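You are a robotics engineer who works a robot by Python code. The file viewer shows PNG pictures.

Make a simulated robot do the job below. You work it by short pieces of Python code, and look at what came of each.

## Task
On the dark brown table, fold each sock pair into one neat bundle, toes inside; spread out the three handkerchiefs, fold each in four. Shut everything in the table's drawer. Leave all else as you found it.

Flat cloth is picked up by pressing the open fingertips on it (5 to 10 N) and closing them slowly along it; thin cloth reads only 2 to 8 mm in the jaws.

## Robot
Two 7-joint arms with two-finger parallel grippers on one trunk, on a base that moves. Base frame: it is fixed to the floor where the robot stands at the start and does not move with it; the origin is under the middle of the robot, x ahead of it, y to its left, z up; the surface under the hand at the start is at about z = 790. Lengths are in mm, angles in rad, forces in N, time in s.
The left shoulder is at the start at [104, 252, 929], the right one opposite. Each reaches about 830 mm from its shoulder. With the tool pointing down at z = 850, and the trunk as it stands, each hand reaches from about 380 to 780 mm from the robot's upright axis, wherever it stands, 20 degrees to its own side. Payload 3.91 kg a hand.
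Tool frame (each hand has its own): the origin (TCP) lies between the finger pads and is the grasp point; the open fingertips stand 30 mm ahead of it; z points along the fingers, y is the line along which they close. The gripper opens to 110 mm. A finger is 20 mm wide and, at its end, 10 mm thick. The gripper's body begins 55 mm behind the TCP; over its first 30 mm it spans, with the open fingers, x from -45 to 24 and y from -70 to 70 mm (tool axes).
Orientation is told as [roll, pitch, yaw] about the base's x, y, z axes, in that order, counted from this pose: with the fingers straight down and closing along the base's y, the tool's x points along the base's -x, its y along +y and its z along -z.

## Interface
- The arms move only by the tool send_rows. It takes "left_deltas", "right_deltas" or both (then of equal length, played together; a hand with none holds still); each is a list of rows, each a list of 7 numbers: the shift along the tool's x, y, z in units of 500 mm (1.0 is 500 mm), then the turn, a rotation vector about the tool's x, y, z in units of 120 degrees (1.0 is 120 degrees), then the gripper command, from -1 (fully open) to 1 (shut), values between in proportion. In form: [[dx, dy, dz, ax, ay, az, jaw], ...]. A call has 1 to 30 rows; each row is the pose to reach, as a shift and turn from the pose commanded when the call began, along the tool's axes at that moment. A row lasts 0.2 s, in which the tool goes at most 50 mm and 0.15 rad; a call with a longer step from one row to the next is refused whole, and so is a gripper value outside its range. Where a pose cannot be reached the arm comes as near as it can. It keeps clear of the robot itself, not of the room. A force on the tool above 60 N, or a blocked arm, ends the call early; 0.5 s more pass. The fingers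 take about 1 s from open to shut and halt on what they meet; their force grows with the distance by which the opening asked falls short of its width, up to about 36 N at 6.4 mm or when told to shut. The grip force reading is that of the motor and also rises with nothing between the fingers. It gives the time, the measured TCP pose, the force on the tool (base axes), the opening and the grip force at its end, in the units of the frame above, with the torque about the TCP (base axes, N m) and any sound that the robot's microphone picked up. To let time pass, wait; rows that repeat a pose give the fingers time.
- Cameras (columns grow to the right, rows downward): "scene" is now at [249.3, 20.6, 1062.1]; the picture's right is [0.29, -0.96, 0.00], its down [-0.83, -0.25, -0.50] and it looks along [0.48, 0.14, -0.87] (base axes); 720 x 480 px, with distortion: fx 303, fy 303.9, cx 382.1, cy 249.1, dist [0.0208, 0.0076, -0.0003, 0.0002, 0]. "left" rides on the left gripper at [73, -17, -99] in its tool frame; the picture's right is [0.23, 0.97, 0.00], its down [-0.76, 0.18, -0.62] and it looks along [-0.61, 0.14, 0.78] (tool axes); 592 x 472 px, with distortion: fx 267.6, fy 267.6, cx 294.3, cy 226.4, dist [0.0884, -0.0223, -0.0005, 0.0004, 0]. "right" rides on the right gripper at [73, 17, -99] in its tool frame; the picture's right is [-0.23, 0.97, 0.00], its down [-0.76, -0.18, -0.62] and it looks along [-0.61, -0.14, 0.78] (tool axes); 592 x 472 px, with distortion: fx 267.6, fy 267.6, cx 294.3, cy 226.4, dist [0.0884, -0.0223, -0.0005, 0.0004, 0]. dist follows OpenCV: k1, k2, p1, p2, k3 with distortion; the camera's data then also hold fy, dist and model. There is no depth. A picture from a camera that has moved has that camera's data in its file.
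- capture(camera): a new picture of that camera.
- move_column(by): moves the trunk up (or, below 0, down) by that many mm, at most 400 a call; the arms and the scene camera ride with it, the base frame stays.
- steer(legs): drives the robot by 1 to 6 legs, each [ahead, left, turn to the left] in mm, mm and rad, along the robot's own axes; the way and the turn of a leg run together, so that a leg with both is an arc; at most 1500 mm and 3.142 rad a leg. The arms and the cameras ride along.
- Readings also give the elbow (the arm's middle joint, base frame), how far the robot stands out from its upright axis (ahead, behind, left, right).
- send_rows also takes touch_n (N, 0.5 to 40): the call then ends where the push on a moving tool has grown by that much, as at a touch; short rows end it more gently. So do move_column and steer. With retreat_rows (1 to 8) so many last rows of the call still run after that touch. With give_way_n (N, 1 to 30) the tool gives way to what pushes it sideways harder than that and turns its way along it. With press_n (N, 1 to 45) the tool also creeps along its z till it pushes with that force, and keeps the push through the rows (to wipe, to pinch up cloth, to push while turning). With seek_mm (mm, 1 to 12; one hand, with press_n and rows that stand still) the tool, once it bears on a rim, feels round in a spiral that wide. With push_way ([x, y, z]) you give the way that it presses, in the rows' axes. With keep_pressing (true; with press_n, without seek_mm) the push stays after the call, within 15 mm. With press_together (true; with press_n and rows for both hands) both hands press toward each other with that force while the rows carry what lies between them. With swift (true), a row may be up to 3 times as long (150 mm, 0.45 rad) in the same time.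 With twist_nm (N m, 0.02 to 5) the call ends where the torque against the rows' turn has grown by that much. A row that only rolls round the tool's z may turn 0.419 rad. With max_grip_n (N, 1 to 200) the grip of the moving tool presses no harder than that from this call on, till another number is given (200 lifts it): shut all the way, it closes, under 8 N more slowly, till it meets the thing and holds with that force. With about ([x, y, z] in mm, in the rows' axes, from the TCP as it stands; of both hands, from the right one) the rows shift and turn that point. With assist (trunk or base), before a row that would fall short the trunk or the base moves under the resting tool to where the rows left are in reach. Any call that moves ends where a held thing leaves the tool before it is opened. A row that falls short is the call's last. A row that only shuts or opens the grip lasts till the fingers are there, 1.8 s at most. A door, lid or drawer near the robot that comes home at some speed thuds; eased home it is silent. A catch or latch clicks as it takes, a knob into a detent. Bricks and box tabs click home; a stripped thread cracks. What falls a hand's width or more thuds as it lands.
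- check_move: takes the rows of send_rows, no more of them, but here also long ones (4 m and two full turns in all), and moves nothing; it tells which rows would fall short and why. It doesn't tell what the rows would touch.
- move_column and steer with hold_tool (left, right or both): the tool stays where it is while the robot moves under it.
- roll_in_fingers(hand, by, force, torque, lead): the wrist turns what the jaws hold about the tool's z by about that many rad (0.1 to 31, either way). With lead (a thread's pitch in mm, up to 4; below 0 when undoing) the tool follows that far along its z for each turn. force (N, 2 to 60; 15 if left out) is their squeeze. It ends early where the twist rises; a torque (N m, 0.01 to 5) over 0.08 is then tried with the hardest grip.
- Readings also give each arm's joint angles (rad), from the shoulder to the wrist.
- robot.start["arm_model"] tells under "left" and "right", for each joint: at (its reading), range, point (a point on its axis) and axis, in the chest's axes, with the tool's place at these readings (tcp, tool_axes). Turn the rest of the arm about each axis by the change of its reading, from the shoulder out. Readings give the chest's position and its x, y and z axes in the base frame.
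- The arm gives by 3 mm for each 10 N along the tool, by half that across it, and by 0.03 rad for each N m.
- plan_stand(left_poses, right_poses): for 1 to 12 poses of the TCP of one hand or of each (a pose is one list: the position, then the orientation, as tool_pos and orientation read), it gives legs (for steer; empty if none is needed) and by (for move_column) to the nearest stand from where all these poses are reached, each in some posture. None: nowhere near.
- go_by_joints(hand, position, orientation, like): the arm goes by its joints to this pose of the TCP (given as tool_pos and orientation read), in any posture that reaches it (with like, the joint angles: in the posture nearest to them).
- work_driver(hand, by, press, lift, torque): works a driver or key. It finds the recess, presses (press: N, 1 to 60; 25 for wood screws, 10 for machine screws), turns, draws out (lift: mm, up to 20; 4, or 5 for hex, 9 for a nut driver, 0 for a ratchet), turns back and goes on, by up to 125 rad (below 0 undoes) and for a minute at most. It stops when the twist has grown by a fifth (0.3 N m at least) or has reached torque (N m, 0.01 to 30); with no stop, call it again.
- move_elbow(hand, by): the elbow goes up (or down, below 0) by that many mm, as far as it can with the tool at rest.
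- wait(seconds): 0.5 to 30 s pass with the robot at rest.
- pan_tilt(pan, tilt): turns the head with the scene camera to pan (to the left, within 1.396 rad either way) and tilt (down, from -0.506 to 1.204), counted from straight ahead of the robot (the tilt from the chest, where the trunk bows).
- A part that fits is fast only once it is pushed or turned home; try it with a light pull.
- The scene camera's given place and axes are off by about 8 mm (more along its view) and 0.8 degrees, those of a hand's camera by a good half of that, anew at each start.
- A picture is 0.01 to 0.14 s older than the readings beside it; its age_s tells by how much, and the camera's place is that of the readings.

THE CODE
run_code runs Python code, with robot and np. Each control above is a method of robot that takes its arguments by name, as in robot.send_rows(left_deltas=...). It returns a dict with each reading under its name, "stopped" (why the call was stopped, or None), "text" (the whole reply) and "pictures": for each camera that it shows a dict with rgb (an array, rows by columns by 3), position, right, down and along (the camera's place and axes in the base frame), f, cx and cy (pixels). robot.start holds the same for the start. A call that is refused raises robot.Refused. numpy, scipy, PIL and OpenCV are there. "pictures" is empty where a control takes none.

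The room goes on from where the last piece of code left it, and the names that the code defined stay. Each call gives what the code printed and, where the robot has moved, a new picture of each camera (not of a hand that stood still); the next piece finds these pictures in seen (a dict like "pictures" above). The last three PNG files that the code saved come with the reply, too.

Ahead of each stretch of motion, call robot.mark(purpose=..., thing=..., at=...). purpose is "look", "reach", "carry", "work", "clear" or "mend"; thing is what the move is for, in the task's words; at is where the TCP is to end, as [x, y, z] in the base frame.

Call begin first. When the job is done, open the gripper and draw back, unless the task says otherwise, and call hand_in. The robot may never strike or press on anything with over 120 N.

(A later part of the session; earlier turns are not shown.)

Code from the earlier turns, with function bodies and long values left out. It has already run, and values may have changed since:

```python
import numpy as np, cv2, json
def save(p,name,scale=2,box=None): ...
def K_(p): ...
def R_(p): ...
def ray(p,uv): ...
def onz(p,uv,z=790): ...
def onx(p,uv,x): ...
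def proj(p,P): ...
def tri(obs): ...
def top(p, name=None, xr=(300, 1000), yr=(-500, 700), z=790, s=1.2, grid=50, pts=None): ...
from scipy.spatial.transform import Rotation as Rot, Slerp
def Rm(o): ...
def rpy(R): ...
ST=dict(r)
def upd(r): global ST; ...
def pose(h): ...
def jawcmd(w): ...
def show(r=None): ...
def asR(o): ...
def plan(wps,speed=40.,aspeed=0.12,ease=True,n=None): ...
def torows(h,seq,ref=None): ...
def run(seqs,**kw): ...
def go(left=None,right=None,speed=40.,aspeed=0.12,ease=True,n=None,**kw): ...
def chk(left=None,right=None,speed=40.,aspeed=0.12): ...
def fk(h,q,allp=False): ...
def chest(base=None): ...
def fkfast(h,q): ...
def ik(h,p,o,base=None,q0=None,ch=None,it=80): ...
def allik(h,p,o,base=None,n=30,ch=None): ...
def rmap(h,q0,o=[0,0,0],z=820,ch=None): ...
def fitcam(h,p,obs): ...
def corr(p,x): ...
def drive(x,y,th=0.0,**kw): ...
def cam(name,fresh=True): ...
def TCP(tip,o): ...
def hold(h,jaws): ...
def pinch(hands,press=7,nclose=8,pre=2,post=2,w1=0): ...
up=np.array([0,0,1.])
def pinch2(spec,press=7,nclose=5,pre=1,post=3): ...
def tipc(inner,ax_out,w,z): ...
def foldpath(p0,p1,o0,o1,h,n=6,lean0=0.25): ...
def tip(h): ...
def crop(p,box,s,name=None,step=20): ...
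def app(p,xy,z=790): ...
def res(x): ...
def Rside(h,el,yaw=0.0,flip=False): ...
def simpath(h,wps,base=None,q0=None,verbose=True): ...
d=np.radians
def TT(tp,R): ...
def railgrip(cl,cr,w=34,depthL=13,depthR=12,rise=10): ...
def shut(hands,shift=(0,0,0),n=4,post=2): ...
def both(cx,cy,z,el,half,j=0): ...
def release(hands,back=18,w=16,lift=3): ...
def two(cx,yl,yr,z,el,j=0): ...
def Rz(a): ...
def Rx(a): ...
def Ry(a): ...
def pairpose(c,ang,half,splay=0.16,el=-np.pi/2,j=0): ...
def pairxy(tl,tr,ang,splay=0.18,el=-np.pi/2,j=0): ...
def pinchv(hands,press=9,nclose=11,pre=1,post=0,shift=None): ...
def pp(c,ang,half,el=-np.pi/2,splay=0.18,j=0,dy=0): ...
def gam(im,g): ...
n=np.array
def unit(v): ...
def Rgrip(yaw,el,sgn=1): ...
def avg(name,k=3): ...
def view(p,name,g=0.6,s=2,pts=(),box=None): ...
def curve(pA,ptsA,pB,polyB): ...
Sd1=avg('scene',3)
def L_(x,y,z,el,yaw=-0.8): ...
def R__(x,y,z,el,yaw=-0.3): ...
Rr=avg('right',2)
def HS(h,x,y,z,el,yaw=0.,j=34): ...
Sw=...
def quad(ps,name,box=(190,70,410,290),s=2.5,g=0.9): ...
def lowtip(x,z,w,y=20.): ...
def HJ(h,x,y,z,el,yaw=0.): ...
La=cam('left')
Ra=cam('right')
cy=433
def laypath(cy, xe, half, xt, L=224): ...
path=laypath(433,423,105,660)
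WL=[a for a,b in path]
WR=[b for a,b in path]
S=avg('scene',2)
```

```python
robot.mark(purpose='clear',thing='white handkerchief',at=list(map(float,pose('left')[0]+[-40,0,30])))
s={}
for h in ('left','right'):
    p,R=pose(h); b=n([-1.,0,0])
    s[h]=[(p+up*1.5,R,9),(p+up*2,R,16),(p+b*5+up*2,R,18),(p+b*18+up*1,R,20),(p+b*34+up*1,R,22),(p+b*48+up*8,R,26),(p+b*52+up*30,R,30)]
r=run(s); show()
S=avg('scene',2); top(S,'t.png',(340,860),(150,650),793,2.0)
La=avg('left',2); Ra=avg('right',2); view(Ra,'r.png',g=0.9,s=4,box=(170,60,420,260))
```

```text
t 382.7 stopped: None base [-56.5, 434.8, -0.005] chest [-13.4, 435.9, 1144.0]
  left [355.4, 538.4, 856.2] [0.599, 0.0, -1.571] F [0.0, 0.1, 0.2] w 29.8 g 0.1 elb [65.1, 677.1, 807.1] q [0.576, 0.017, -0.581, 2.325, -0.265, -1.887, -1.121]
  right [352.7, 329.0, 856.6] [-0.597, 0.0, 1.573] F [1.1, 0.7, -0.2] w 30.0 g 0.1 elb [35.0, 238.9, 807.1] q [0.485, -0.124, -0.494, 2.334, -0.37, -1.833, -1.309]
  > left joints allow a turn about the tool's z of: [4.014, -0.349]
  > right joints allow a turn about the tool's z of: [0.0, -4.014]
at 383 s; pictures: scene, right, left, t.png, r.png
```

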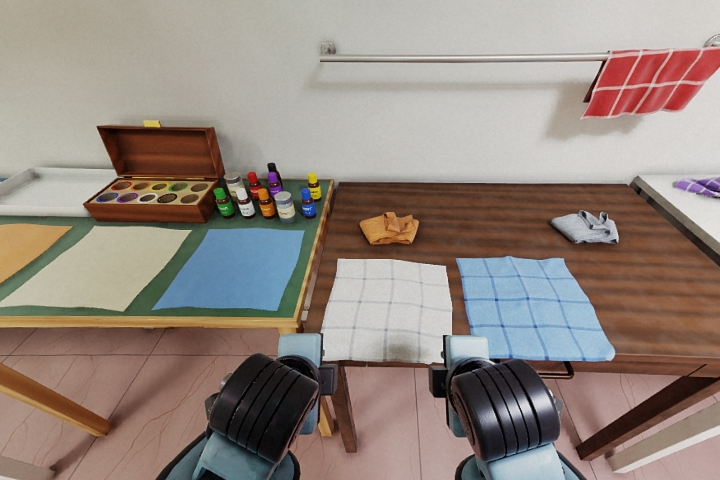

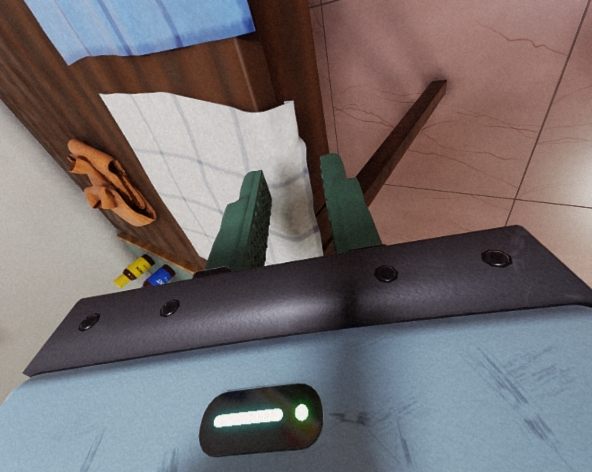

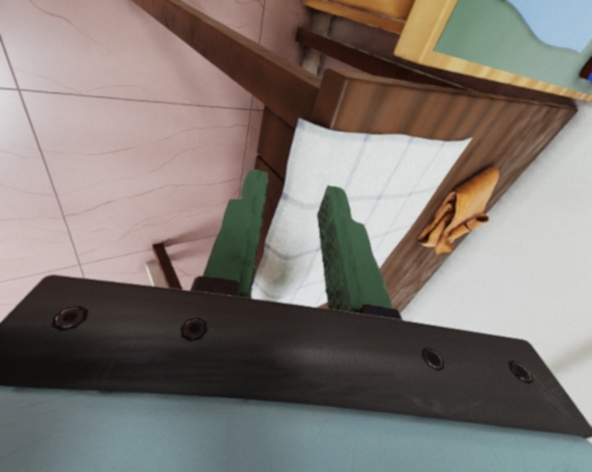

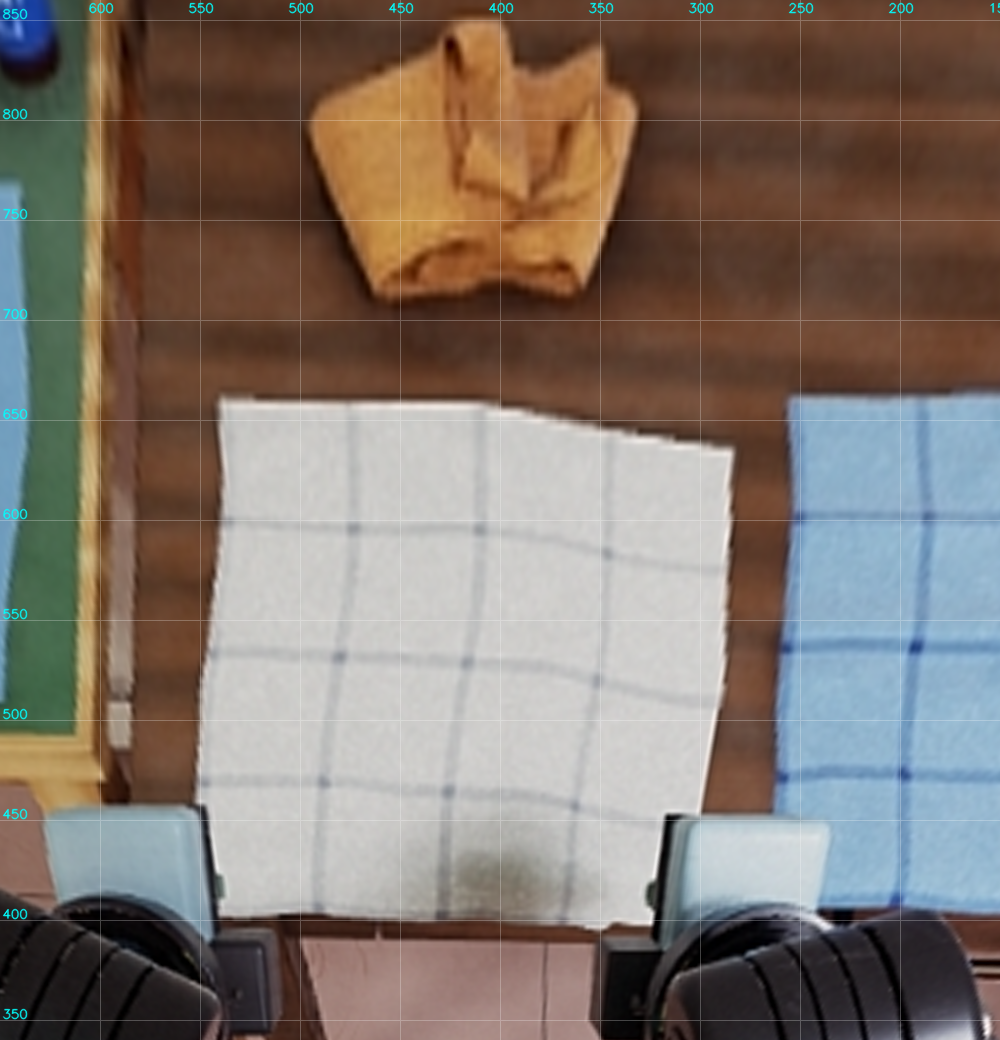

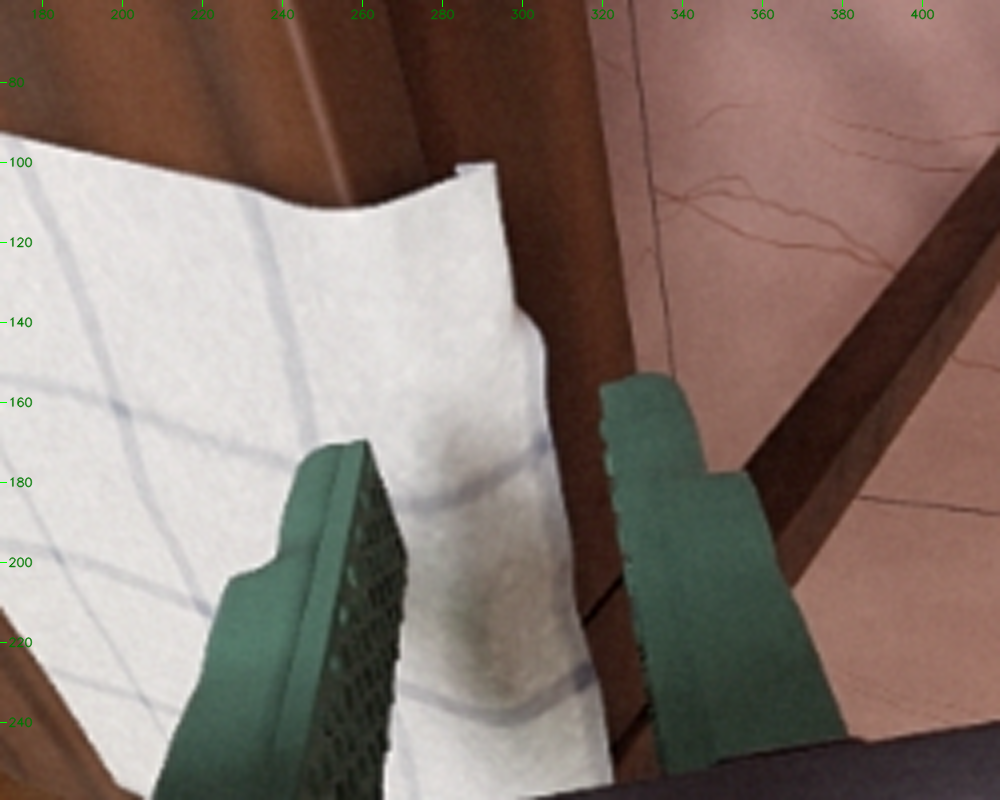

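```python
Swhite=S
print('feet',onz(Sd1,(508,456),0).round(),onz(Sd1,(543,471),0).round(),onz(Sd1,(253,454),0).round())
view(Rr,'r.png',g=0.7,s=4,box=(400,0,592,140))
for uv in [(470,17),(476,47),(500,95),(545,85)]:
    print(uv,[onz(Rr,uv,z).round() for z in (0,100,300,500)])
print('white table edge',[onz(Sd1,uv,820).round() for uv in [(612,210),(660,280),(718,360)]])
print([l for l in ST['text'].split('\n') if 'stands' in l])
```

```text
feet [ 444. -297.    0.] [ 406. -395.    0.] [454. 547.   0.]
(470, 17) [array([ 36., 200.,   0.]), array([ 63., 178., 100.]), array([116., 135., 300.]), array([170.,  93., 500.])]
(476, 47) [array([ 26., 288.,   0.]), array([ 54., 259., 100.]), array([110., 200., 300.]), array([165., 142., 500.])]
(500, 95) [array([-30., 473.,   0.]), array([  3., 427., 100.]), array([ 68., 336., 300.]), array([134., 244., 500.])]
(545, 85) [array([-149.,  500.,    0.]), array([-105.,  452.,  100.]), array([-19., 356., 300.]), array([ 68., 260., 500.])]
white table edge [array([ 681., -354.,  820.]), array([ 491., -323.,  820.]), array([ 359., -303.,  820.])]
['stands out: [450.0, 290.0, 320.0, 310.0]']
at 383 s; pictures: r.png
```

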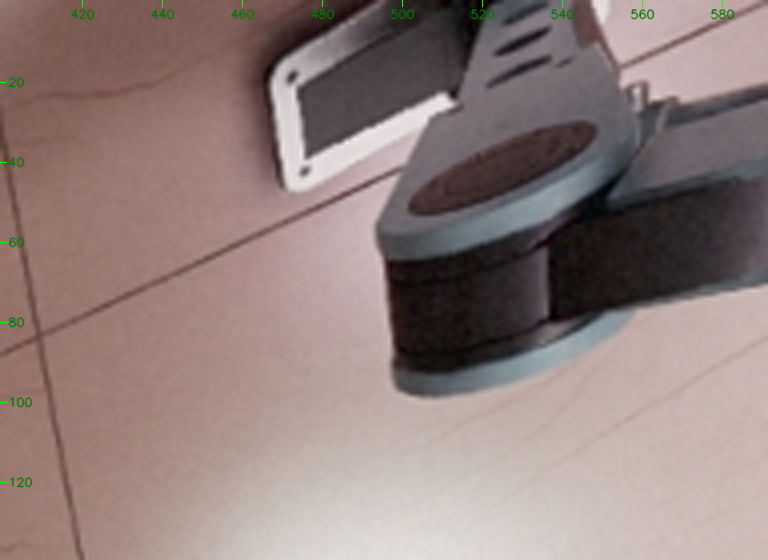

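```python
robot.mark(purpose='reach',thing='red handkerchief',at=[860.,-68.,1000.])
r=drive(134,-172); show()
Sr0=avg('scene',2); view(Sr0,'s.png',g=1)
Srd=Sr0
for nm,a,b in [('L',(463,151),None)]: pass
```

```text
t 388.4 stopped: None base [131.0, -149.8, -0.015] chest [175.5, -159.9, 1144.0]
  left [545.2, -60.7, 856.2] [0.599, 0.0, -1.581] F [-0.2, -0.5, -0.2] w 29.8 g 0.1 elb [256.9, 81.0, 807.1] q [0.576, 0.017, -0.581, 2.325, -0.265, -1.887, -1.121]
  right [540.5, -270.3, 856.6] [-0.597, -0.002, 1.562] F [1.2, 0.4, -0.1] w 30.0 g 0.0 elb [222.1, -356.0, 806.9] q [0.485, -0.124, -0.494, 2.335, -0.37, -1.833, -1.309]
at 388 s; pictures: scene, right, left, s.png
```

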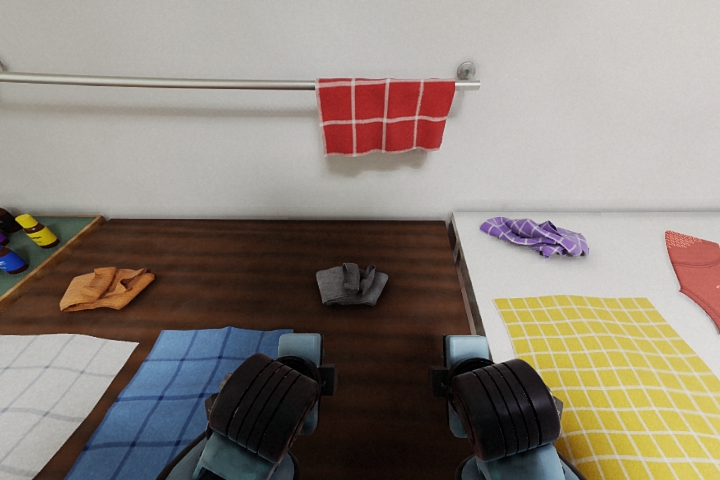

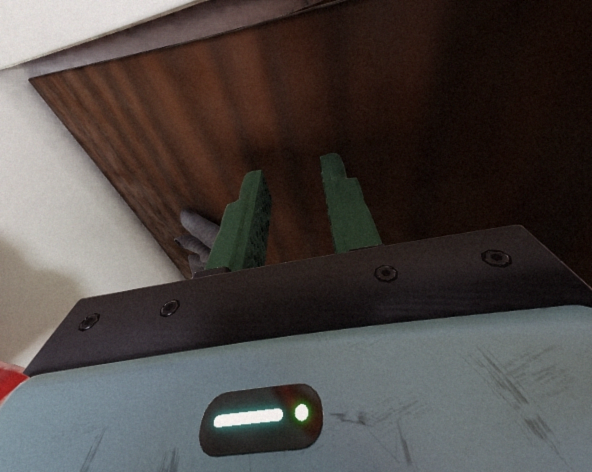

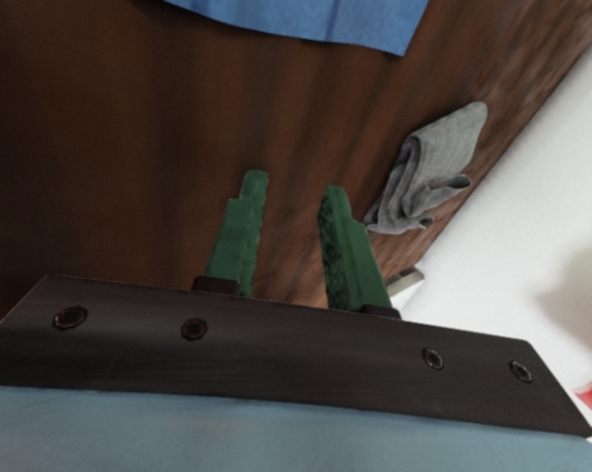

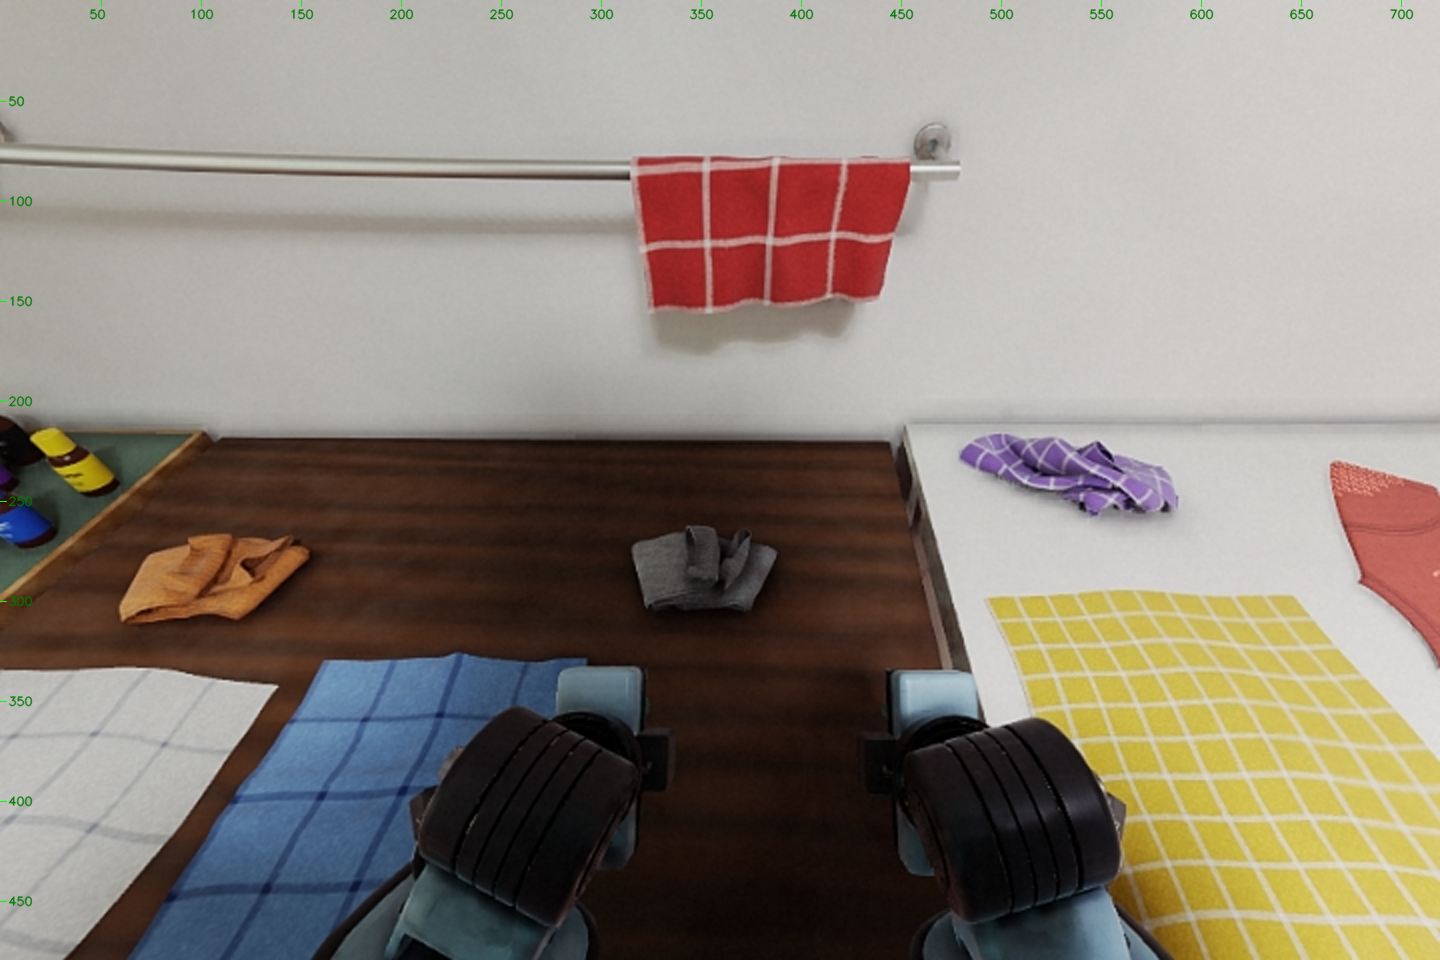

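```python
view(Sw,'s1.png',g=1,s=4,box=(440,60,720,340)); view(Sr0,'s.png',g=1,s=4,box=(290,60,570,340))
print('wt back-left',*tri([(Sw,(560,213)),(Sr0,(452,212))]))
print('yellow corner',*tri([(Sw,(643,302)),(Sr0,(494,298.5))]))
print('red L',*tri([(Sw,(467,156.5)),(Sr0,(325.5,156))]))
print('red R',*tri([(Sw,(587,150)),(Sr0,(439.5,149))]))
for a,b in [((499.5,155.5),(354,156)),((531,152),(383.5,151)),((560,147),(414.5,147))]: print(*tri([(Sw,a),(Sr0,b)]))
```

```text
wt back-left [1002.31 -364.15  816.34] [array([-0. ,  0.1]), array([-0. , -0.1])]
yellow corner [ 703.33 -392.99  820.65] [array([-0., -0.]), array([-0.,  0.])]
red L [ 914.24  -55.83 1023.4 ] [array([-0.,  0.]), array([-0., -0.])]
red R [ 907.63 -286.65 1038.9 ] [array([ 0.1, -0.4]), array([-0. ,  0.4])]
[ 899.51 -115.4  1031.28] [array([-0.1,  0.5]), array([-0. , -0.5])]
[ 898.96 -174.35 1039.94] [array([ 0. , -0.3]), array([-0. ,  0.3])]
[ 916.47 -237.29 1040.57] [array([-0. ,  0.2]), array([-0. , -0.1])]
at 388 s; pictures: s1.png, s.png
```

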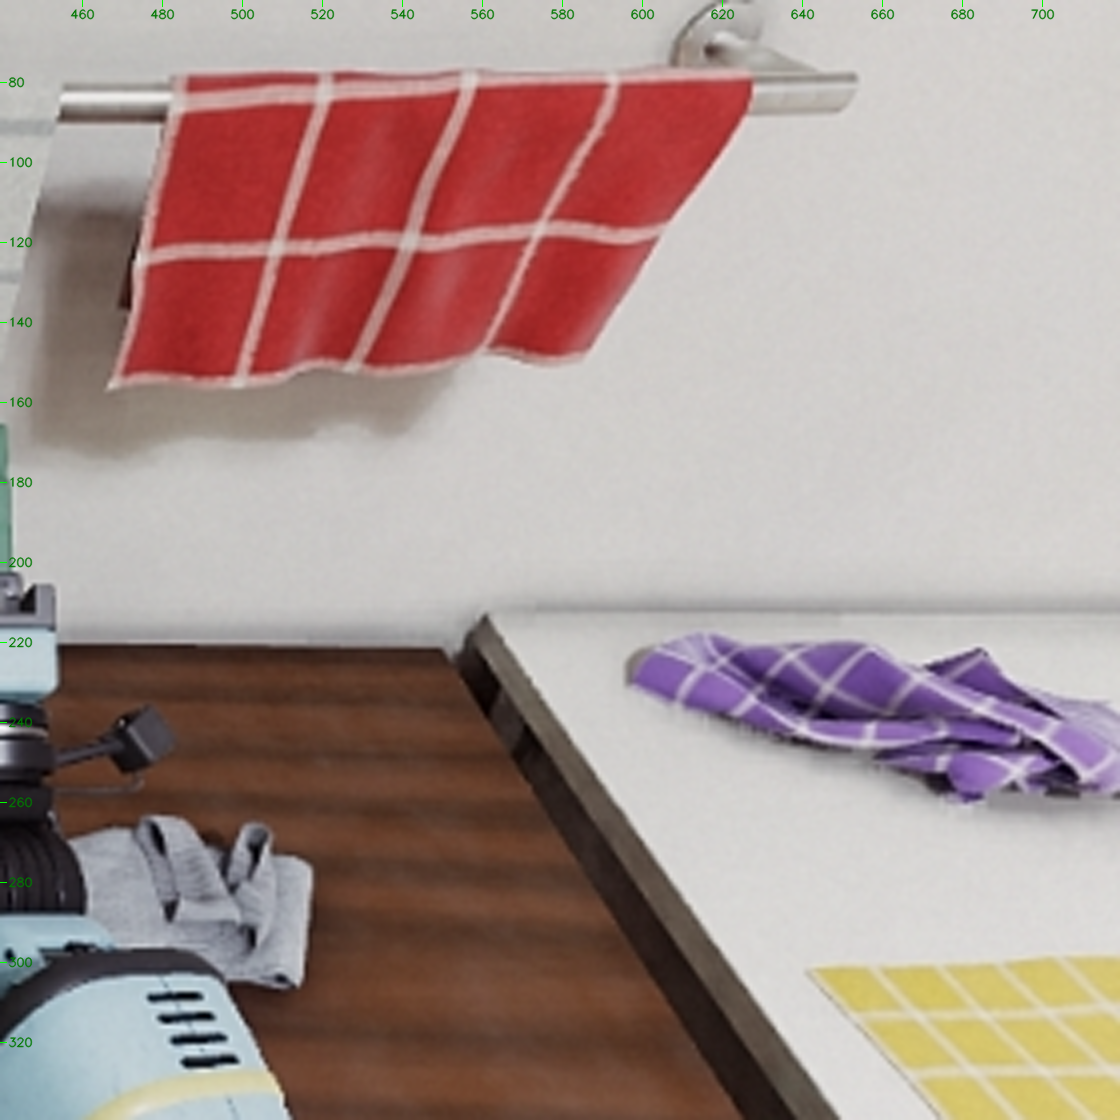

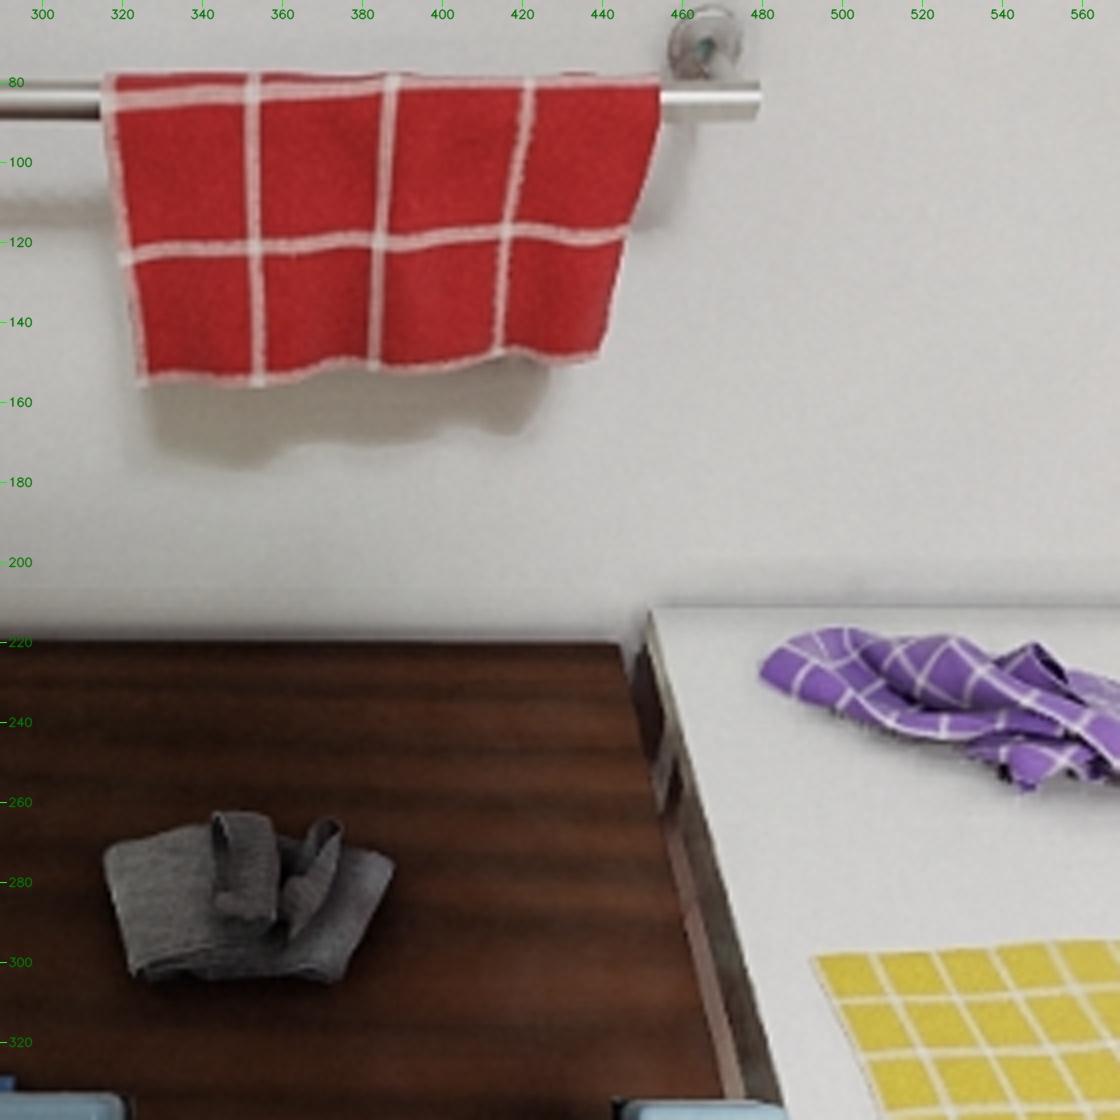

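```python
print('cuff',*tri([(Sw,(479,264)),(Sr0,(347,263))])); print('cuff2',*tri([(Sw,(504,266)),(Sr0,(371,265))])); print('greyR',*tri([(Sw,(517,277)),(Sr0,(387.5,276))]))
BOX=[((415,1015),(-345,583),791.5),((368,1005),(-1500,-348),820),((470,1020),(600,1600),805)]
def clear(p,extra=()):
    best=1e9
    for (x0,x1),(y0,y1),z in list(BOX)+list(extra):
        q=n([np.clip(p[0],x0,x1),np.clip(p[1],y0,y1),min(p[2],z)]); best=min(best,np.linalg.norm(p-q))
    return best
def chestat(dz,base=None):
    zs=[937,1037.5,1144,1184.7,1260]; xs=[84,67.5,46,35.3,12]; bs=[40,34.3,26.9,23.6,16.5]
    b=ST['robot x, y, heading'] if base is None else list(base)+[0]*(3-len(base)); z=ST['chest position'][2]+dz
    Rb=Rz(b[2]); return n([b[0],b[1],0])+Rb@n([np.interp(z,zs,xs),0,z]), Rb@Ry(d(np.interp(z,zs,bs)))
def sim2(h,wps,ch=None,q0=None,extra=(),verbose=True):
    ch=ch or chest(); c,A=ch; q=n(q0 if q0 is not None else ST[h+'_joint angles'],float); p,R=fk(h,q); p=A@p+c; R=A@R; W=0; CE=CF=1e9
    for w in wps:
        P=n(w[0],float); RR=asR(w[1]); m=int(max(np.linalg.norm(P-p)/20,Rot.from_matrix(R.T@RR).magnitude()/0.08))+1
        sl=Slerp([0,1],Rot.from_matrix([R,RR])); e_=0; ce=cf=1e9; dq=0
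        for k in range(1,m+1):
            q2,e,pts=ik(h,p+(P-p)*k/m,sl(k/m).as_matrix(),None,q,ch); dq=max(dq,np.abs(q2-q).max()); q=q2; e_=max(e_,e)
            ce=min(ce,clear(pts[3],extra)); cf=min(cf,min(clear(pts[3]+(pts[5]-pts[3])*t,extra) for t in (0.3,0.55,0.8,1)))
        p,R=P,RR; W=max(W,e_); CE=min(CE,ce); CF=min(CF,cf)
        if verbose: print('  ',h,P.round(),'err',round(e_,1),'dq',round(dq,2),'q',q.round(2),'elb',pts[3].round(),'wr',pts[5].round(),'clr elb',round(ce),'fore',round(cf))
    return q,W,CE,CF
print(chestat(0)[0],chest()[0])
EL=d(43); RL=Rside('left',EL); RR_=Rside('right',EL)
g=railgrip((910,-71,1025),(909,-272,1039),depthL=15,depthR=15,rise=9)
WL=[HS('left',740,-30,985,-40,-0.45,34),HS('left',845,-55,1000,0,-0.3,34),HS('left',880,-71,1018,43,0,34)]
WR=[HS('right',740,-310,1000,-40,0.45,34),HS('right',845,-288,1014,0,0.3,34),HS('right',879,-272,1032,43,0,34)]
for dz,bx in ((0,131),(60,131),(60,155)):
    print(dz,bx)
    for h,W in (('left',WL),('right',WR)): sim2(h,W+g[h],chestat(dz,(bx,-155,-0.01)))
```

```text
cuff [793.16 -93.26 834.53] [array([-0.,  0.]), array([-0., -0.])]
cuff2 [ 787.36 -145.78  833.88] [array([-0. ,  0.1]), array([-0. , -0.1])]
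greyR [ 783.64 -181.96  802.3 ] [array([0. , 0.3]), array([-0. , -0.2])]
[ 176.99 -150.49 1144.  ] [ 175.5 -159.9 1144. ]
0 131
   left [ 719.  -20. 1004.] err 0.0 dq 0.05 q [ 1.09  0.08 -0.21  2.01  0.36 -1.71 -1.58] elb [414. 113. 881.] wr [ 588.   43. 1126.] clr elb 73 fore 111
   left [ 816.  -46. 1000.] err 0.0 dq 0.14 q [ 0.93 -0.04 -0.2   1.71  0.16 -0.6  -1.65] elb [372.  75. 851.] wr [ 635.   10. 1000.] clr elb 72 fore 104
   left [858. -71. 998.] err 0.1 dq 0.16 q [ 1.15 -0.3   0.03  0.84 -0.05  0.8  -1.84] elb [420.  -5. 907.] wr [719. -71. 868.] clr elb 74 fore 77
   left [ 889.  -71. 1005.] err 0.3 dq 0.17 q [ 1.34 -0.28  0.07  0.54 -0.03  0.92 -1.85] elb [460.   2. 951.] wr [750. -71. 876.] clr elb 134 fore 80
   left [ 891.  -71. 1026.] err 0.2 dq 0.05 q [ 1.32 -0.29  0.06  0.63 -0.03  0.84 -1.85] elb [456.  -1. 947.] wr [752. -71. 896.] clr elb 156 fore 94
   right [ 719. -320. 1019.] err 0.0 dq 0.05 q [ 1.11 -0.05 -0.05  2.    0.29 -1.8  -1.77] elb [ 415. -391.  886.] wr [ 588. -383. 1142.] clr elb 29 fore 73
   right [ 816. -297. 1014.] err 0.0 dq 0.14 q [ 0.94 -0.14 -0.04  1.73  0.33 -0.69 -1.94] elb [ 370. -360.  856.] wr [ 635. -353. 1014.] clr elb 36 fore 83
   right [ 857. -272. 1012.] err 0.1 dq 0.15 q [ 1.14 -0.15 -0.24  0.93  0.33  0.74 -1.98] elb [ 421. -354.  897.] wr [ 718. -272.  882.] clr elb 33 fore 61
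   right [ 888. -272. 1019.] err 0.1 dq 0.14 q [ 1.3  -0.16 -0.24  0.68  0.34  0.84 -1.93] elb [ 454. -350.  936.] wr [ 749. -272.  889.] clr elb 94 fore 88
   right [ 890. -272. 1040.] err 0.2 dq 0.04 q [ 1.3  -0.16 -0.23  0.75  0.34  0.77 -1.96] elb [ 454. -351.  935.] wr [ 751. -272.  910.] clr elb 115 fore 104
60 131
   left [ 719.  -20. 1004.] err 0.0 dq 0.07 q [ 0.91  0.15 -0.27  1.92  0.38 -1.5  -1.57] elb [373. 135. 925.] wr [ 588.   43. 1126.] clr elb 135 fore 171
   left [ 816.  -46. 1000.] err 0.0 dq 0.14 q [ 0.82 -0.   -0.24  1.54  0.18 -0.4  -1.63] elb [350.  86. 908.] wr [ 635.   10. 1000.] clr elb 133 fore 144
   left [858. -71. 998.] err 9.4 dq 0.43 q [ 1.37 -0.25  0.05  0.07  0.02  1.27 -1.84] elb [ 445.   10. 1011.] wr [711. -68. 874.] clr elb 134 fore 82
   left [ 889.  -71. 1005.] err 68.0 dq 0.17 q [ 1.54 -0.22  0.3   0.07 -0.16  1.37 -1.86] elb [ 455.    9. 1027.] wr [737. -56. 918.] clr elb 200 fore 97
   left [ 891.  -71. 1026.] err 51.6 dq 0.23 q [ 1.4  -0.29  0.53  0.16 -0.44  1.16 -1.82] elb [428. -11. 998.] wr [724. -40. 917.] clr elb 207 fore 111
   right [ 719. -320. 1019.] err 0.0 dq 0.07 q [ 0.91  0.02 -0.1   1.92  0.33 -1.6  -1.76] elb [ 371. -412.  925.] wr [ 588. -383. 1142.] clr elb 89 fore 134
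   right [ 816. -297. 1014.] err 0.0 dq 0.14 q [ 0.82 -0.07 -0.1   1.57  0.42 -0.48 -1.96] elb [ 346. -384.  910.] wr [ 635. -353. 1014.] clr elb 91 fore 121
   right [ 857. -272. 1012.] err 0.2 dq 0.32 q [ 1.26 -0.17 -0.34  0.35  0.4   1.12 -1.87] elb [ 447. -345. 1011.] wr [ 718. -272.  882.] clr elb 92 fore 91
   right [ 888. -272. 1019.] err 34.5 dq 0.22 q [ 1.41 -0.19 -0.43  0.12  0.47  1.19 -1.82] elb [ 435. -366.  989.] wr [ 720. -282.  905.] clr elb 169 fore 104
   right [ 890. -272. 1040.] err 25.4 dq 0.09 q [ 1.46 -0.2  -0.58  0.07  0.64  1.19 -1.81] elb [ 456. -359. 1020.] wr [ 736. -278.  919.] clr elb 184 fore 115
60 155
   left [ 719.  -20. 1004.] err 0.0 dq 0.08 q [ 0.86  0.16 -0.27  2.02  0.37 -1.54 -1.55] elb [383. 139. 917.] wr [ 588.   43. 1126.] clr elb 123 fore 164
   left [ 816.  -46. 1000.] err 0.0 dq 0.13 q [ 0.76  0.   -0.25  1.64  0.14 -0.44 -1.61] elb [355.  89. 898.] wr [ 635.   10. 1000.] clr elb 122 fore 137
   left [858. -71. 998.] err 0.1 dq 0.23 q [ 1.11 -0.27  0.02  0.55 -0.02  1.04 -1.84] elb [441.   4. 978.] wr [719. -71. 868.] clr elb 123 fore 77
   left [ 889.  -71. 1005.] err 19.6 dq 0.36 q [ 1.24 -0.27  0.09  0.37 -0.06  1.09 -1.83] elb [ 495.   14. 1052.] wr [744. -67. 889.] clr elb 236 fore 80
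   left [ 891.  -71. 1026.] err 7.0 dq 0.09 q [ 1.36 -0.27  0.13  0.19 -0.07  1.16 -1.84] elb [ 488.   10. 1041.] wr [750. -70. 898.] clr elb 250 fore 99
   right [ 719. -320. 1019.] err 0.0 dq 0.08 q [ 0.86  0.02 -0.1   2.02  0.33 -1.64 -1.75] elb [ 380. -412.  915.] wr [ 588. -383. 1142.] clr elb 79 fore 128
   right [ 816. -297. 1014.] err 0.0 dq 0.14 q [ 0.76 -0.07 -0.1   1.67  0.38 -0.52 -1.94] elb [ 350. -382.  899.] wr [ 635. -353. 1014.] clr elb 80 fore 113
   right [ 857. -272. 1012.] err 0.2 dq 0.17 q [ 1.07 -0.14 -0.3   0.72  0.35  0.95 -1.93] elb [ 431. -356.  961.] wr [ 718. -272.  882.] clr elb 81 fore 91
   right [ 888. -272. 1019.] err 0.7 dq 0.37 q [ 1.35 -0.2  -0.3   0.19  0.35  1.17 -1.83] elb [ 485. -337. 1037.] wr [ 749. -272.  890.] clr elb 164 fore 94
   right [ 890. -272. 1040.] err 0.1 dq 0.2 q [ 1.24 -0.16 -0.29  0.49  0.36  1.   -1.89] elb [ 468. -348. 1005.] wr [ 751. -272.  910.] clr elb 185 fore 108
at 388 s; pictures: none, as the robot has not moved
```

```python
def elbowup(h,by,q0=None,ch=None):
    ch=ch or chest(); c,A=ch; q=n(q0 if q0 is not None else ST[h+'_joint angles'],float); p,R=fk(h,q); p=A@p+c; R=A@R
    q,e,pts=ik(h,p,R,None,q,ch); z0=pts[3][2]; out=1 if h=='left' else -1
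    for it in range(200):
        pp,RR,ps,axs=fkfast(h,q); J=np.vstack([np.cross(axs,pp-ps).T,300*axs.T]); v=np.linalg.svd(J)[2][-1]
        qa,e,pa=ik(h,p,R,None,q+0.03*v,ch); qb,e,pb=ik(h,p,R,None,q-0.03*v,ch)
        key=(lambda P:P[3][2]+0.5*out*P[3][1]) 
        q,pts=(qa,pa) if key(pa)>key(pb) else (qb,pb)
        if pts[3][2]>z0+by: break
    return q,pts[3]
for by in (110,170):
    for h,W in (('left',WL),('right',WR)):
        q,eb=elbowup(h,by); print(by,h,q.round(2),eb.round()); sim2(h,W+g[h],None,q)
```

```text
110 left [ 1.21  0.53 -1.2   2.32  0.33 -1.86 -0.23] [410. 233. 919.]
   left [ 719.  -20. 1004.] err 0.0 dq 0.07 q [ 1.51  0.72 -0.94  2.01  0.78 -1.26 -0.92] elb [ 439.  290. 1017.] wr [ 588.   43. 1126.] clr elb 137 fore 166
   left [ 816.  -46. 1000.] err 0.0 dq 0.14 q [ 1.19  0.45 -0.79  1.71 -0.23 -0.62 -0.6 ] elb [419. 215. 918.] wr [ 635.   10. 1000.] clr elb 127 fore 151
   left [858. -71. 998.] err 0.1 dq 0.58 q [ 1.26  0.   -0.72  0.84 -2.18 -0.95  0.91] elb [449.  70. 916.] wr [719. -71. 868.] clr elb 74 fore 77
   left [ 889.  -71. 1005.] err 0.3 dq 0.17 q [ 1.41 -0.07 -0.75  0.55 -2.21 -1.02  1.05] elb [475.  44. 957.] wr [750. -71. 876.] clr elb 142 fore 80
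   left [ 891.  -71. 1026.] err 0.0 dq 0.05 q [ 1.4  -0.05 -0.72  0.64 -2.19 -0.96  0.99] elb [475.  52. 955.] wr [753. -71. 896.] clr elb 163 fore 94
110 right [ 1.21  0.54 -1.21  2.33  0.33 -1.85 -0.24] [ 398. -562.  920.]
   right [ 719. -320. 1019.] err 0.0 dq 0.07 q [ 1.54  0.73 -0.92  1.99  0.85 -1.26 -0.97] elb [ 428. -619. 1024.] wr [ 588. -383. 1142.] clr elb 109 fore 138
   right [ 816. -297. 1014.] err 0.0 dq 0.13 q [ 1.21  0.46 -0.76  1.71 -0.13 -0.6  -0.68] elb [ 411. -545.  923.] wr [ 635. -353. 1014.] clr elb 103 fore 130
   right [ 857. -272. 1012.] err 0.2 dq 0.38 q [ 1.15 -0.36  0.19  0.9  -0.34  0.76 -1.66] elb [ 412. -303.  911.] wr [ 718. -272.  882.] clr elb 37 fore 65
   right [ 888. -272. 1019.] err 0.2 dq 0.15 q [ 1.32 -0.33  0.25  0.63 -0.3   0.86 -1.71] elb [ 449. -316.  948.] wr [ 749. -272.  890.] clr elb 114 fore 94
   right [ 890. -272. 1040.] err 0.2 dq 0.04 q [ 1.32 -0.34  0.24  0.71 -0.31  0.79 -1.7 ] elb [ 448. -312.  948.] wr [ 751. -272.  910.] clr elb 132 fore 108
170 left [ 1.47  0.58 -1.47  2.32  0.47 -1.76  0.  ] [449. 247. 980.]
   left [ 719.  -20. 1004.] err 0.0 dq 0.08 q [ 1.77  0.81 -1.26  2.01  0.84 -1.1  -0.75] elb [ 443.  311. 1077.] wr [ 588.   43. 1126.] clr elb 199 fore 209
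   left [ 816.  -46. 1000.] err 0.0 dq 0.15 q [ 1.37  0.57 -1.06  1.71 -0.33 -0.68 -0.26] elb [439. 246. 965.] wr [ 635.   10. 1000.] clr elb 173 fore 184
   left [858. -71. 998.] err 0.1 dq 0.2 q [ 1.34  0.08 -0.99  0.84 -1.88 -1.06  0.84] elb [464.  90. 934.] wr [719. -71. 868.] clr elb 111 fore 77
   left [ 889.  -71. 1005.] err 0.3 dq 0.17 q [ 1.46 -0.02 -1.02  0.55 -1.91 -1.09  1.  ] elb [483.  54. 967.] wr [750. -71. 876.] clr elb 157 fore 80
   left [ 891.  -71. 1026.] err 0.0 dq 0.05 q [ 1.47  0.01 -1.    0.64 -1.89 -1.04  0.94] elb [485.  65. 968.] wr [753. -71. 896.] clr elb 176 fore 94
170 right [ 1.48  0.59 -1.47  2.33  0.47 -1.76 -0.  ] [ 436. -577.  981.]
   right [ 719. -320. 1019.] err 0.0 dq 0.08 q [ 1.79  0.82 -1.24  1.99  0.91 -1.09 -0.82] elb [ 428. -641. 1084.] wr [ 588. -383. 1142.] clr elb 171 fore 181
   right [ 816. -297. 1014.] err 0.0 dq 0.15 q [ 1.38  0.58 -1.02  1.71 -0.25 -0.64 -0.34] elb [ 428. -577.  968.] wr [ 635. -353. 1014.] clr elb 148 fore 162
   right [ 857. -272. 1012.] err 0.2 dq 0.26 q [ 1.31  0.08 -0.88  0.9  -1.99 -0.97  0.86] elb [ 451. -421.  927.] wr [ 718. -272.  882.] clr elb 70 fore 83
   right [ 888. -272. 1019.] err 0.2 dq 0.15 q [ 1.44 -0.   -0.91  0.63 -2.02 -1.01  1.  ] elb [ 474. -392.  961.] wr [ 749. -272.  890.] clr elb 122 fore 91
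   right [ 890. -272. 1040.] err 0.3 dq 0.04 q [ 1.44  0.02 -0.89  0.71 -1.99 -0.96  0.95] elb [ 476. -400.  962.] wr [ 752. -272.  910.] clr elb 141 fore 105
at 388 s; pictures: none, as the robot has not moved
```

```python
EL=d(41); RL=Rside('left',EL); RR_=Rside('right',EL)
g=railgrip((910,-71,1025),(909,-272,1039),depthL=18,depthR=18,rise=12)
WL=[HS('left',770,-45,1000,-40,-0.25,34),HS('left',860,-62,1012,0,-0.15,34),HS('left',882,-71,1022,41,0,34)]
WR=[HS('right',770,-298,1014,-40,0.25,34),HS('right',860,-281,1024,0,0.15,34),HS('right',881,-272,1034,41,0,34)]
GB=[((712,815),(-185,-40),818),((740,800),(-150,-90),835)]
for dz,bx in ((55,168),(65,178)):
    print(dz,bx)
    for h,W in (('left',WL),('right',WR)): sim2(h,W+g[h],chestat(dz,(bx,-168,0)),extra=GB)
```

```text
55 168
   left [ 748.  -39. 1019.] err 0.0 dq 0.05 q [ 0.93  0.06 -0.32  1.98  0.14 -1.6  -1.4 ] elb [414.  96. 922.] wr [ 607.   -3. 1141.] clr elb 112 fore 156
   left [ 830.  -58. 1012.] err 0.0 dq 0.13 q [ 0.78 -0.04 -0.3   1.67 -0.29 -0.51 -1.24] elb [371.  62. 896.] wr [ 642.  -29. 1012.] clr elb 112 fore 139
   left [ 859.  -71. 1002.] err 0.3 dq 0.21 q [ 0.99 -0.35  0.17  0.84 -0.27  0.86 -1.72] elb [419. -26. 948.] wr [716. -71. 878.] clr elb 114 fore 53
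   left [ 892.  -71. 1009.] err 0.3 dq 0.17 q [ 1.17 -0.31  0.22  0.55 -0.24  0.97 -1.76] elb [463. -13. 986.] wr [749. -71. 885.] clr elb 173 fore 51
   left [ 894.  -71. 1030.] err 0.3 dq 0.06 q [ 1.15 -0.33  0.21  0.66 -0.25  0.88 -1.75] elb [456. -18. 981.] wr [751. -71. 905.] clr elb 190 fore 63
   right [ 748. -304. 1033.] err 0.0 dq 0.05 q [ 0.92 -0.08 -0.19  1.99  0.05 -1.66 -1.57] elb [ 411. -387.  921.] wr [ 607. -340. 1156.] clr elb 70 fore 120
   right [ 830. -285. 1024.] err 0.0 dq 0.14 q [ 0.77 -0.13 -0.19  1.7  -0.15 -0.52 -1.48] elb [ 367. -372.  897.] wr [ 642. -314. 1024.] clr elb 76 fore 115
   right [ 858. -272. 1014.] err 0.1 dq 0.15 q [ 0.97 -0.36  0.17  0.92 -0.31  0.81 -1.69] elb [ 413. -309.  945.] wr [ 715. -272.  890.] clr elb 76 fore 98
   right [ 891. -272. 1023.] err 0.1 dq 0.13 q [ 1.13 -0.33  0.22  0.68 -0.28  0.89 -1.72] elb [ 453. -319.  977.] wr [ 748. -272.  899.] clr elb 143 fore 103
   right [ 893. -272. 1044.] err 0.2 dq 0.05 q [ 1.11 -0.34  0.21  0.77 -0.29  0.81 -1.71] elb [ 449. -315.  975.] wr [ 750. -272.  919.] clr elb 159 fore 117
65 178
   left [ 748.  -39. 1019.] err 0.0 dq 0.05 q [ 0.88  0.08 -0.33  2.    0.14 -1.58 -1.39] elb [412. 100. 926.] wr [ 607.   -3. 1141.] clr elb 118 fore 164
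   left [ 830.  -58. 1012.] err 0.0 dq 0.13 q [ 0.74 -0.04 -0.3   1.68 -0.31 -0.5  -1.22] elb [369.  63. 901.] wr [ 642.  -29. 1012.] clr elb 118 fore 143
   left [ 859.  -71. 1002.] err 0.3 dq 0.22 q [ 0.95 -0.35  0.16  0.84 -0.28  0.88 -1.72] elb [420. -25. 954.] wr [716. -71. 878.] clr elb 120 fore 53
   left [ 892.  -71. 1009.] err 0.2 dq 0.16 q [ 1.13 -0.32  0.21  0.56 -0.24  0.99 -1.76] elb [464. -13. 990.] wr [749. -71. 885.] clr elb 178 fore 51
   left [ 894.  -71. 1030.] err 0.3 dq 0.06 q [ 1.1  -0.33  0.2   0.68 -0.25  0.9  -1.75] elb [457. -19. 985.] wr [751. -71. 905.] clr elb 194 fore 63
   right [ 748. -304. 1033.] err 0.0 dq 0.05 q [ 0.87 -0.07 -0.2   2.01  0.05 -1.64 -1.56] elb [ 409. -391.  924.] wr [ 607. -340. 1156.] clr elb 77 fore 131
   right [ 830. -285. 1024.] err 0.0 dq 0.14 q [ 0.72 -0.12 -0.2   1.71 -0.17 -0.51 -1.47] elb [ 365. -373.  902.] wr [ 642. -314. 1024.] clr elb 81 fore 119
   right [ 858. -272. 1014.] err 0.1 dq 0.15 q [ 0.92 -0.35  0.17  0.92 -0.3   0.83 -1.69] elb [ 415. -309.  950.] wr [ 715. -272.  890.] clr elb 82 fore 98
   right [ 891. -272. 1023.] err 0.1 dq 0.13 q [ 1.08 -0.33  0.21  0.69 -0.27  0.9  -1.72] elb [ 454. -319.  981.] wr [ 748. -272.  899.] clr elb 148 fore 103
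   right [ 893. -272. 1044.] err 0.2 dq 0.05 q [ 1.07 -0.34  0.2   0.78 -0.28  0.82 -1.71] elb [ 450. -315.  979.] wr [ 750. -272.  919.] clr elb 162 fore 117
at 388 s; pictures: none, as the robot has not moved
```

```python
robot.mark(purpose='reach',thing='red handkerchief',at=[860.,-71.,1005.])
r=upd(robot.move_column(by=70)); show()
r=drive(180,-168); show()
WL=[HS('left',775,-45,1005,-40,-0.25,34),HS('left',860,-62,1016,0,-0.15,34),HS('left',882,-71,1028,40,0,34)]
WR=[HS('right',775,-298,1019,-40,0.25,34),HS('right',860,-281,1028,0,0.15,34),HS('right',881,-272,1040,40,0,34)]
for h,W in (('left',WL),('right',WR)): sim2(h,W+g[h],extra=GB)
c=chk(left=WL+g['left'],right=WR+g['right'])
```

```text
t 389.8 stopped: None base [131.0, -149.5, -0.015] chest [147.6, -158.0, 1219.5]
  left [544.1, -59.9, 924.4] [0.599, 0.003, -1.58] F [0.1, 0.1, -0.1] w 29.8 g 0.0 elb [278.1, 132.1, 898.9] q [0.56, 0.176, -0.675, 2.236, -0.089, -1.862, -0.902]
  right [540.1, -269.5, 924.5] [-0.593, 0.004, 1.559] F [0.8, 0.5, -0.1] w 30.0 g 0.0 elb [249.9, -426.1, 891.0] q [0.494, 0.094, -0.599, 2.243, -0.159, -1.852, -1.031]
t 393.2 stopped: stopped in leg 1: the robot was blocked (the scanner: something stands in the base's way); the commanded pose is now the measured one base [163.8, -168.0, -0.003] chest [182.2, -170.4, 1219.6]
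  left [578.9, -67.9, 926.2] [0.602, 0.003, -1.571] F [0.2, 0.0, -0.2] w 29.8 g 0.1 elb [309.9, 120.9, 900.0] q [0.564, 0.176, -0.674, 2.236, -0.087, -1.864, -0.904]
  right [576.4, -277.3, 926.5] [-0.597, 0.004, 1.569] F [1.4, 0.6, 0.1] w 30.0 g 0.0 elb [288.1, -436.0, 891.8] q [0.497, 0.093, -0.597, 2.244, -0.159, -1.855, -1.033]
  > stops so far: 1
  > stopped in leg 1: the robot was blocked (the scanner: something stands in the base's way); the commanded pose is now the measured one
   left [ 753.  -39. 1024.] err 0.0 dq 0.04 q [ 0.92  0.23 -0.46  1.89  0.26 -1.48 -1.23] elb [413. 144. 962.] wr [ 612.   -3. 1146.] clr elb 142 fore 174
   left [ 830.  -58. 1016.] err 0.1 dq 0.13 q [ 0.75  0.05 -0.38  1.57 -0.41 -0.48 -1.  ] elb [371.  86. 925.] wr [ 642.  -29. 1016.] clr elb 141 fore 161
   left [ 859.  -71. 1009.] err 0.3 dq 0.31 q [ 0.99 -0.33  0.25  0.66 -0.3   0.95 -1.72] elb [426. -22. 987.] wr [713. -71. 887.] clr elb 140 fore 61
   left [ 892.  -71. 1009.] err 20.2 dq 0.3 q [ 1.15 -0.31  0.38  0.41 -0.37  1.05 -1.74] elb [ 492.   12. 1063.] wr [741. -66. 898.] clr elb 231 fore 55
   left [ 894.  -71. 1030.] err 9.4 dq 0.12 q [ 1.28 -0.27  0.44  0.19 -0.39  1.14 -1.78] elb [ 486.    3. 1055.] wr [747. -70. 908.] clr elb 263 fore 70
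   right [ 753. -304. 1038.] err 0.0 dq 0.05 q [ 0.91  0.13 -0.37  1.89  0.21 -1.54 -1.34] elb [ 411. -456.  957.] wr [ 612. -340. 1161.] clr elb 95 fore 135
   right [ 830. -285. 1028.] err 0.0 dq 0.13 q [ 0.75 -0.01 -0.32  1.59 -0.31 -0.48 -1.16] elb [ 368. -410.  925.] wr [ 642. -314. 1028.] clr elb 105 fore 136
   right [ 858. -272. 1021.] err 0.3 dq 0.2 q [ 0.97 -0.34  0.22  0.73 -0.3   0.9  -1.71] elb [ 419. -317.  984.] wr [ 712. -272.  899.] clr elb 103 fore 107
   right [ 891. -272. 1023.] err 6.2 dq 0.4 q [ 1.3  -0.26  0.32  0.11 -0.26  1.18 -1.8 ] elb [ 475. -341. 1042.] wr [ 742. -273.  903.] clr elb 191 fore 107
   right [ 893. -272. 1044.] err 2.1 dq 0.13 q [ 1.23 -0.29  0.31  0.32 -0.28  1.06 -1.78] elb [ 475. -337. 1044.] wr [ 750. -272.  919.] clr elb 224 fore 118
22 rows: left hand would fall short: row 21, 22 (row 21: the arm is stretched; short by 17.0 mm and 0.0 rad; the last pose is in reach with the trunk moved by -100.0 mm; with assist the robot looks for a place from which the rows are in reach)
right hand would fall short: row 21 (row 21: the arm is stretched; short by 6.0 mm and 0.0 rad; another posture of the arm reaches the last pose; with assist the robot looks for a place from which the rows are in reach)
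at 393 s; pictures: scene, right, left
```

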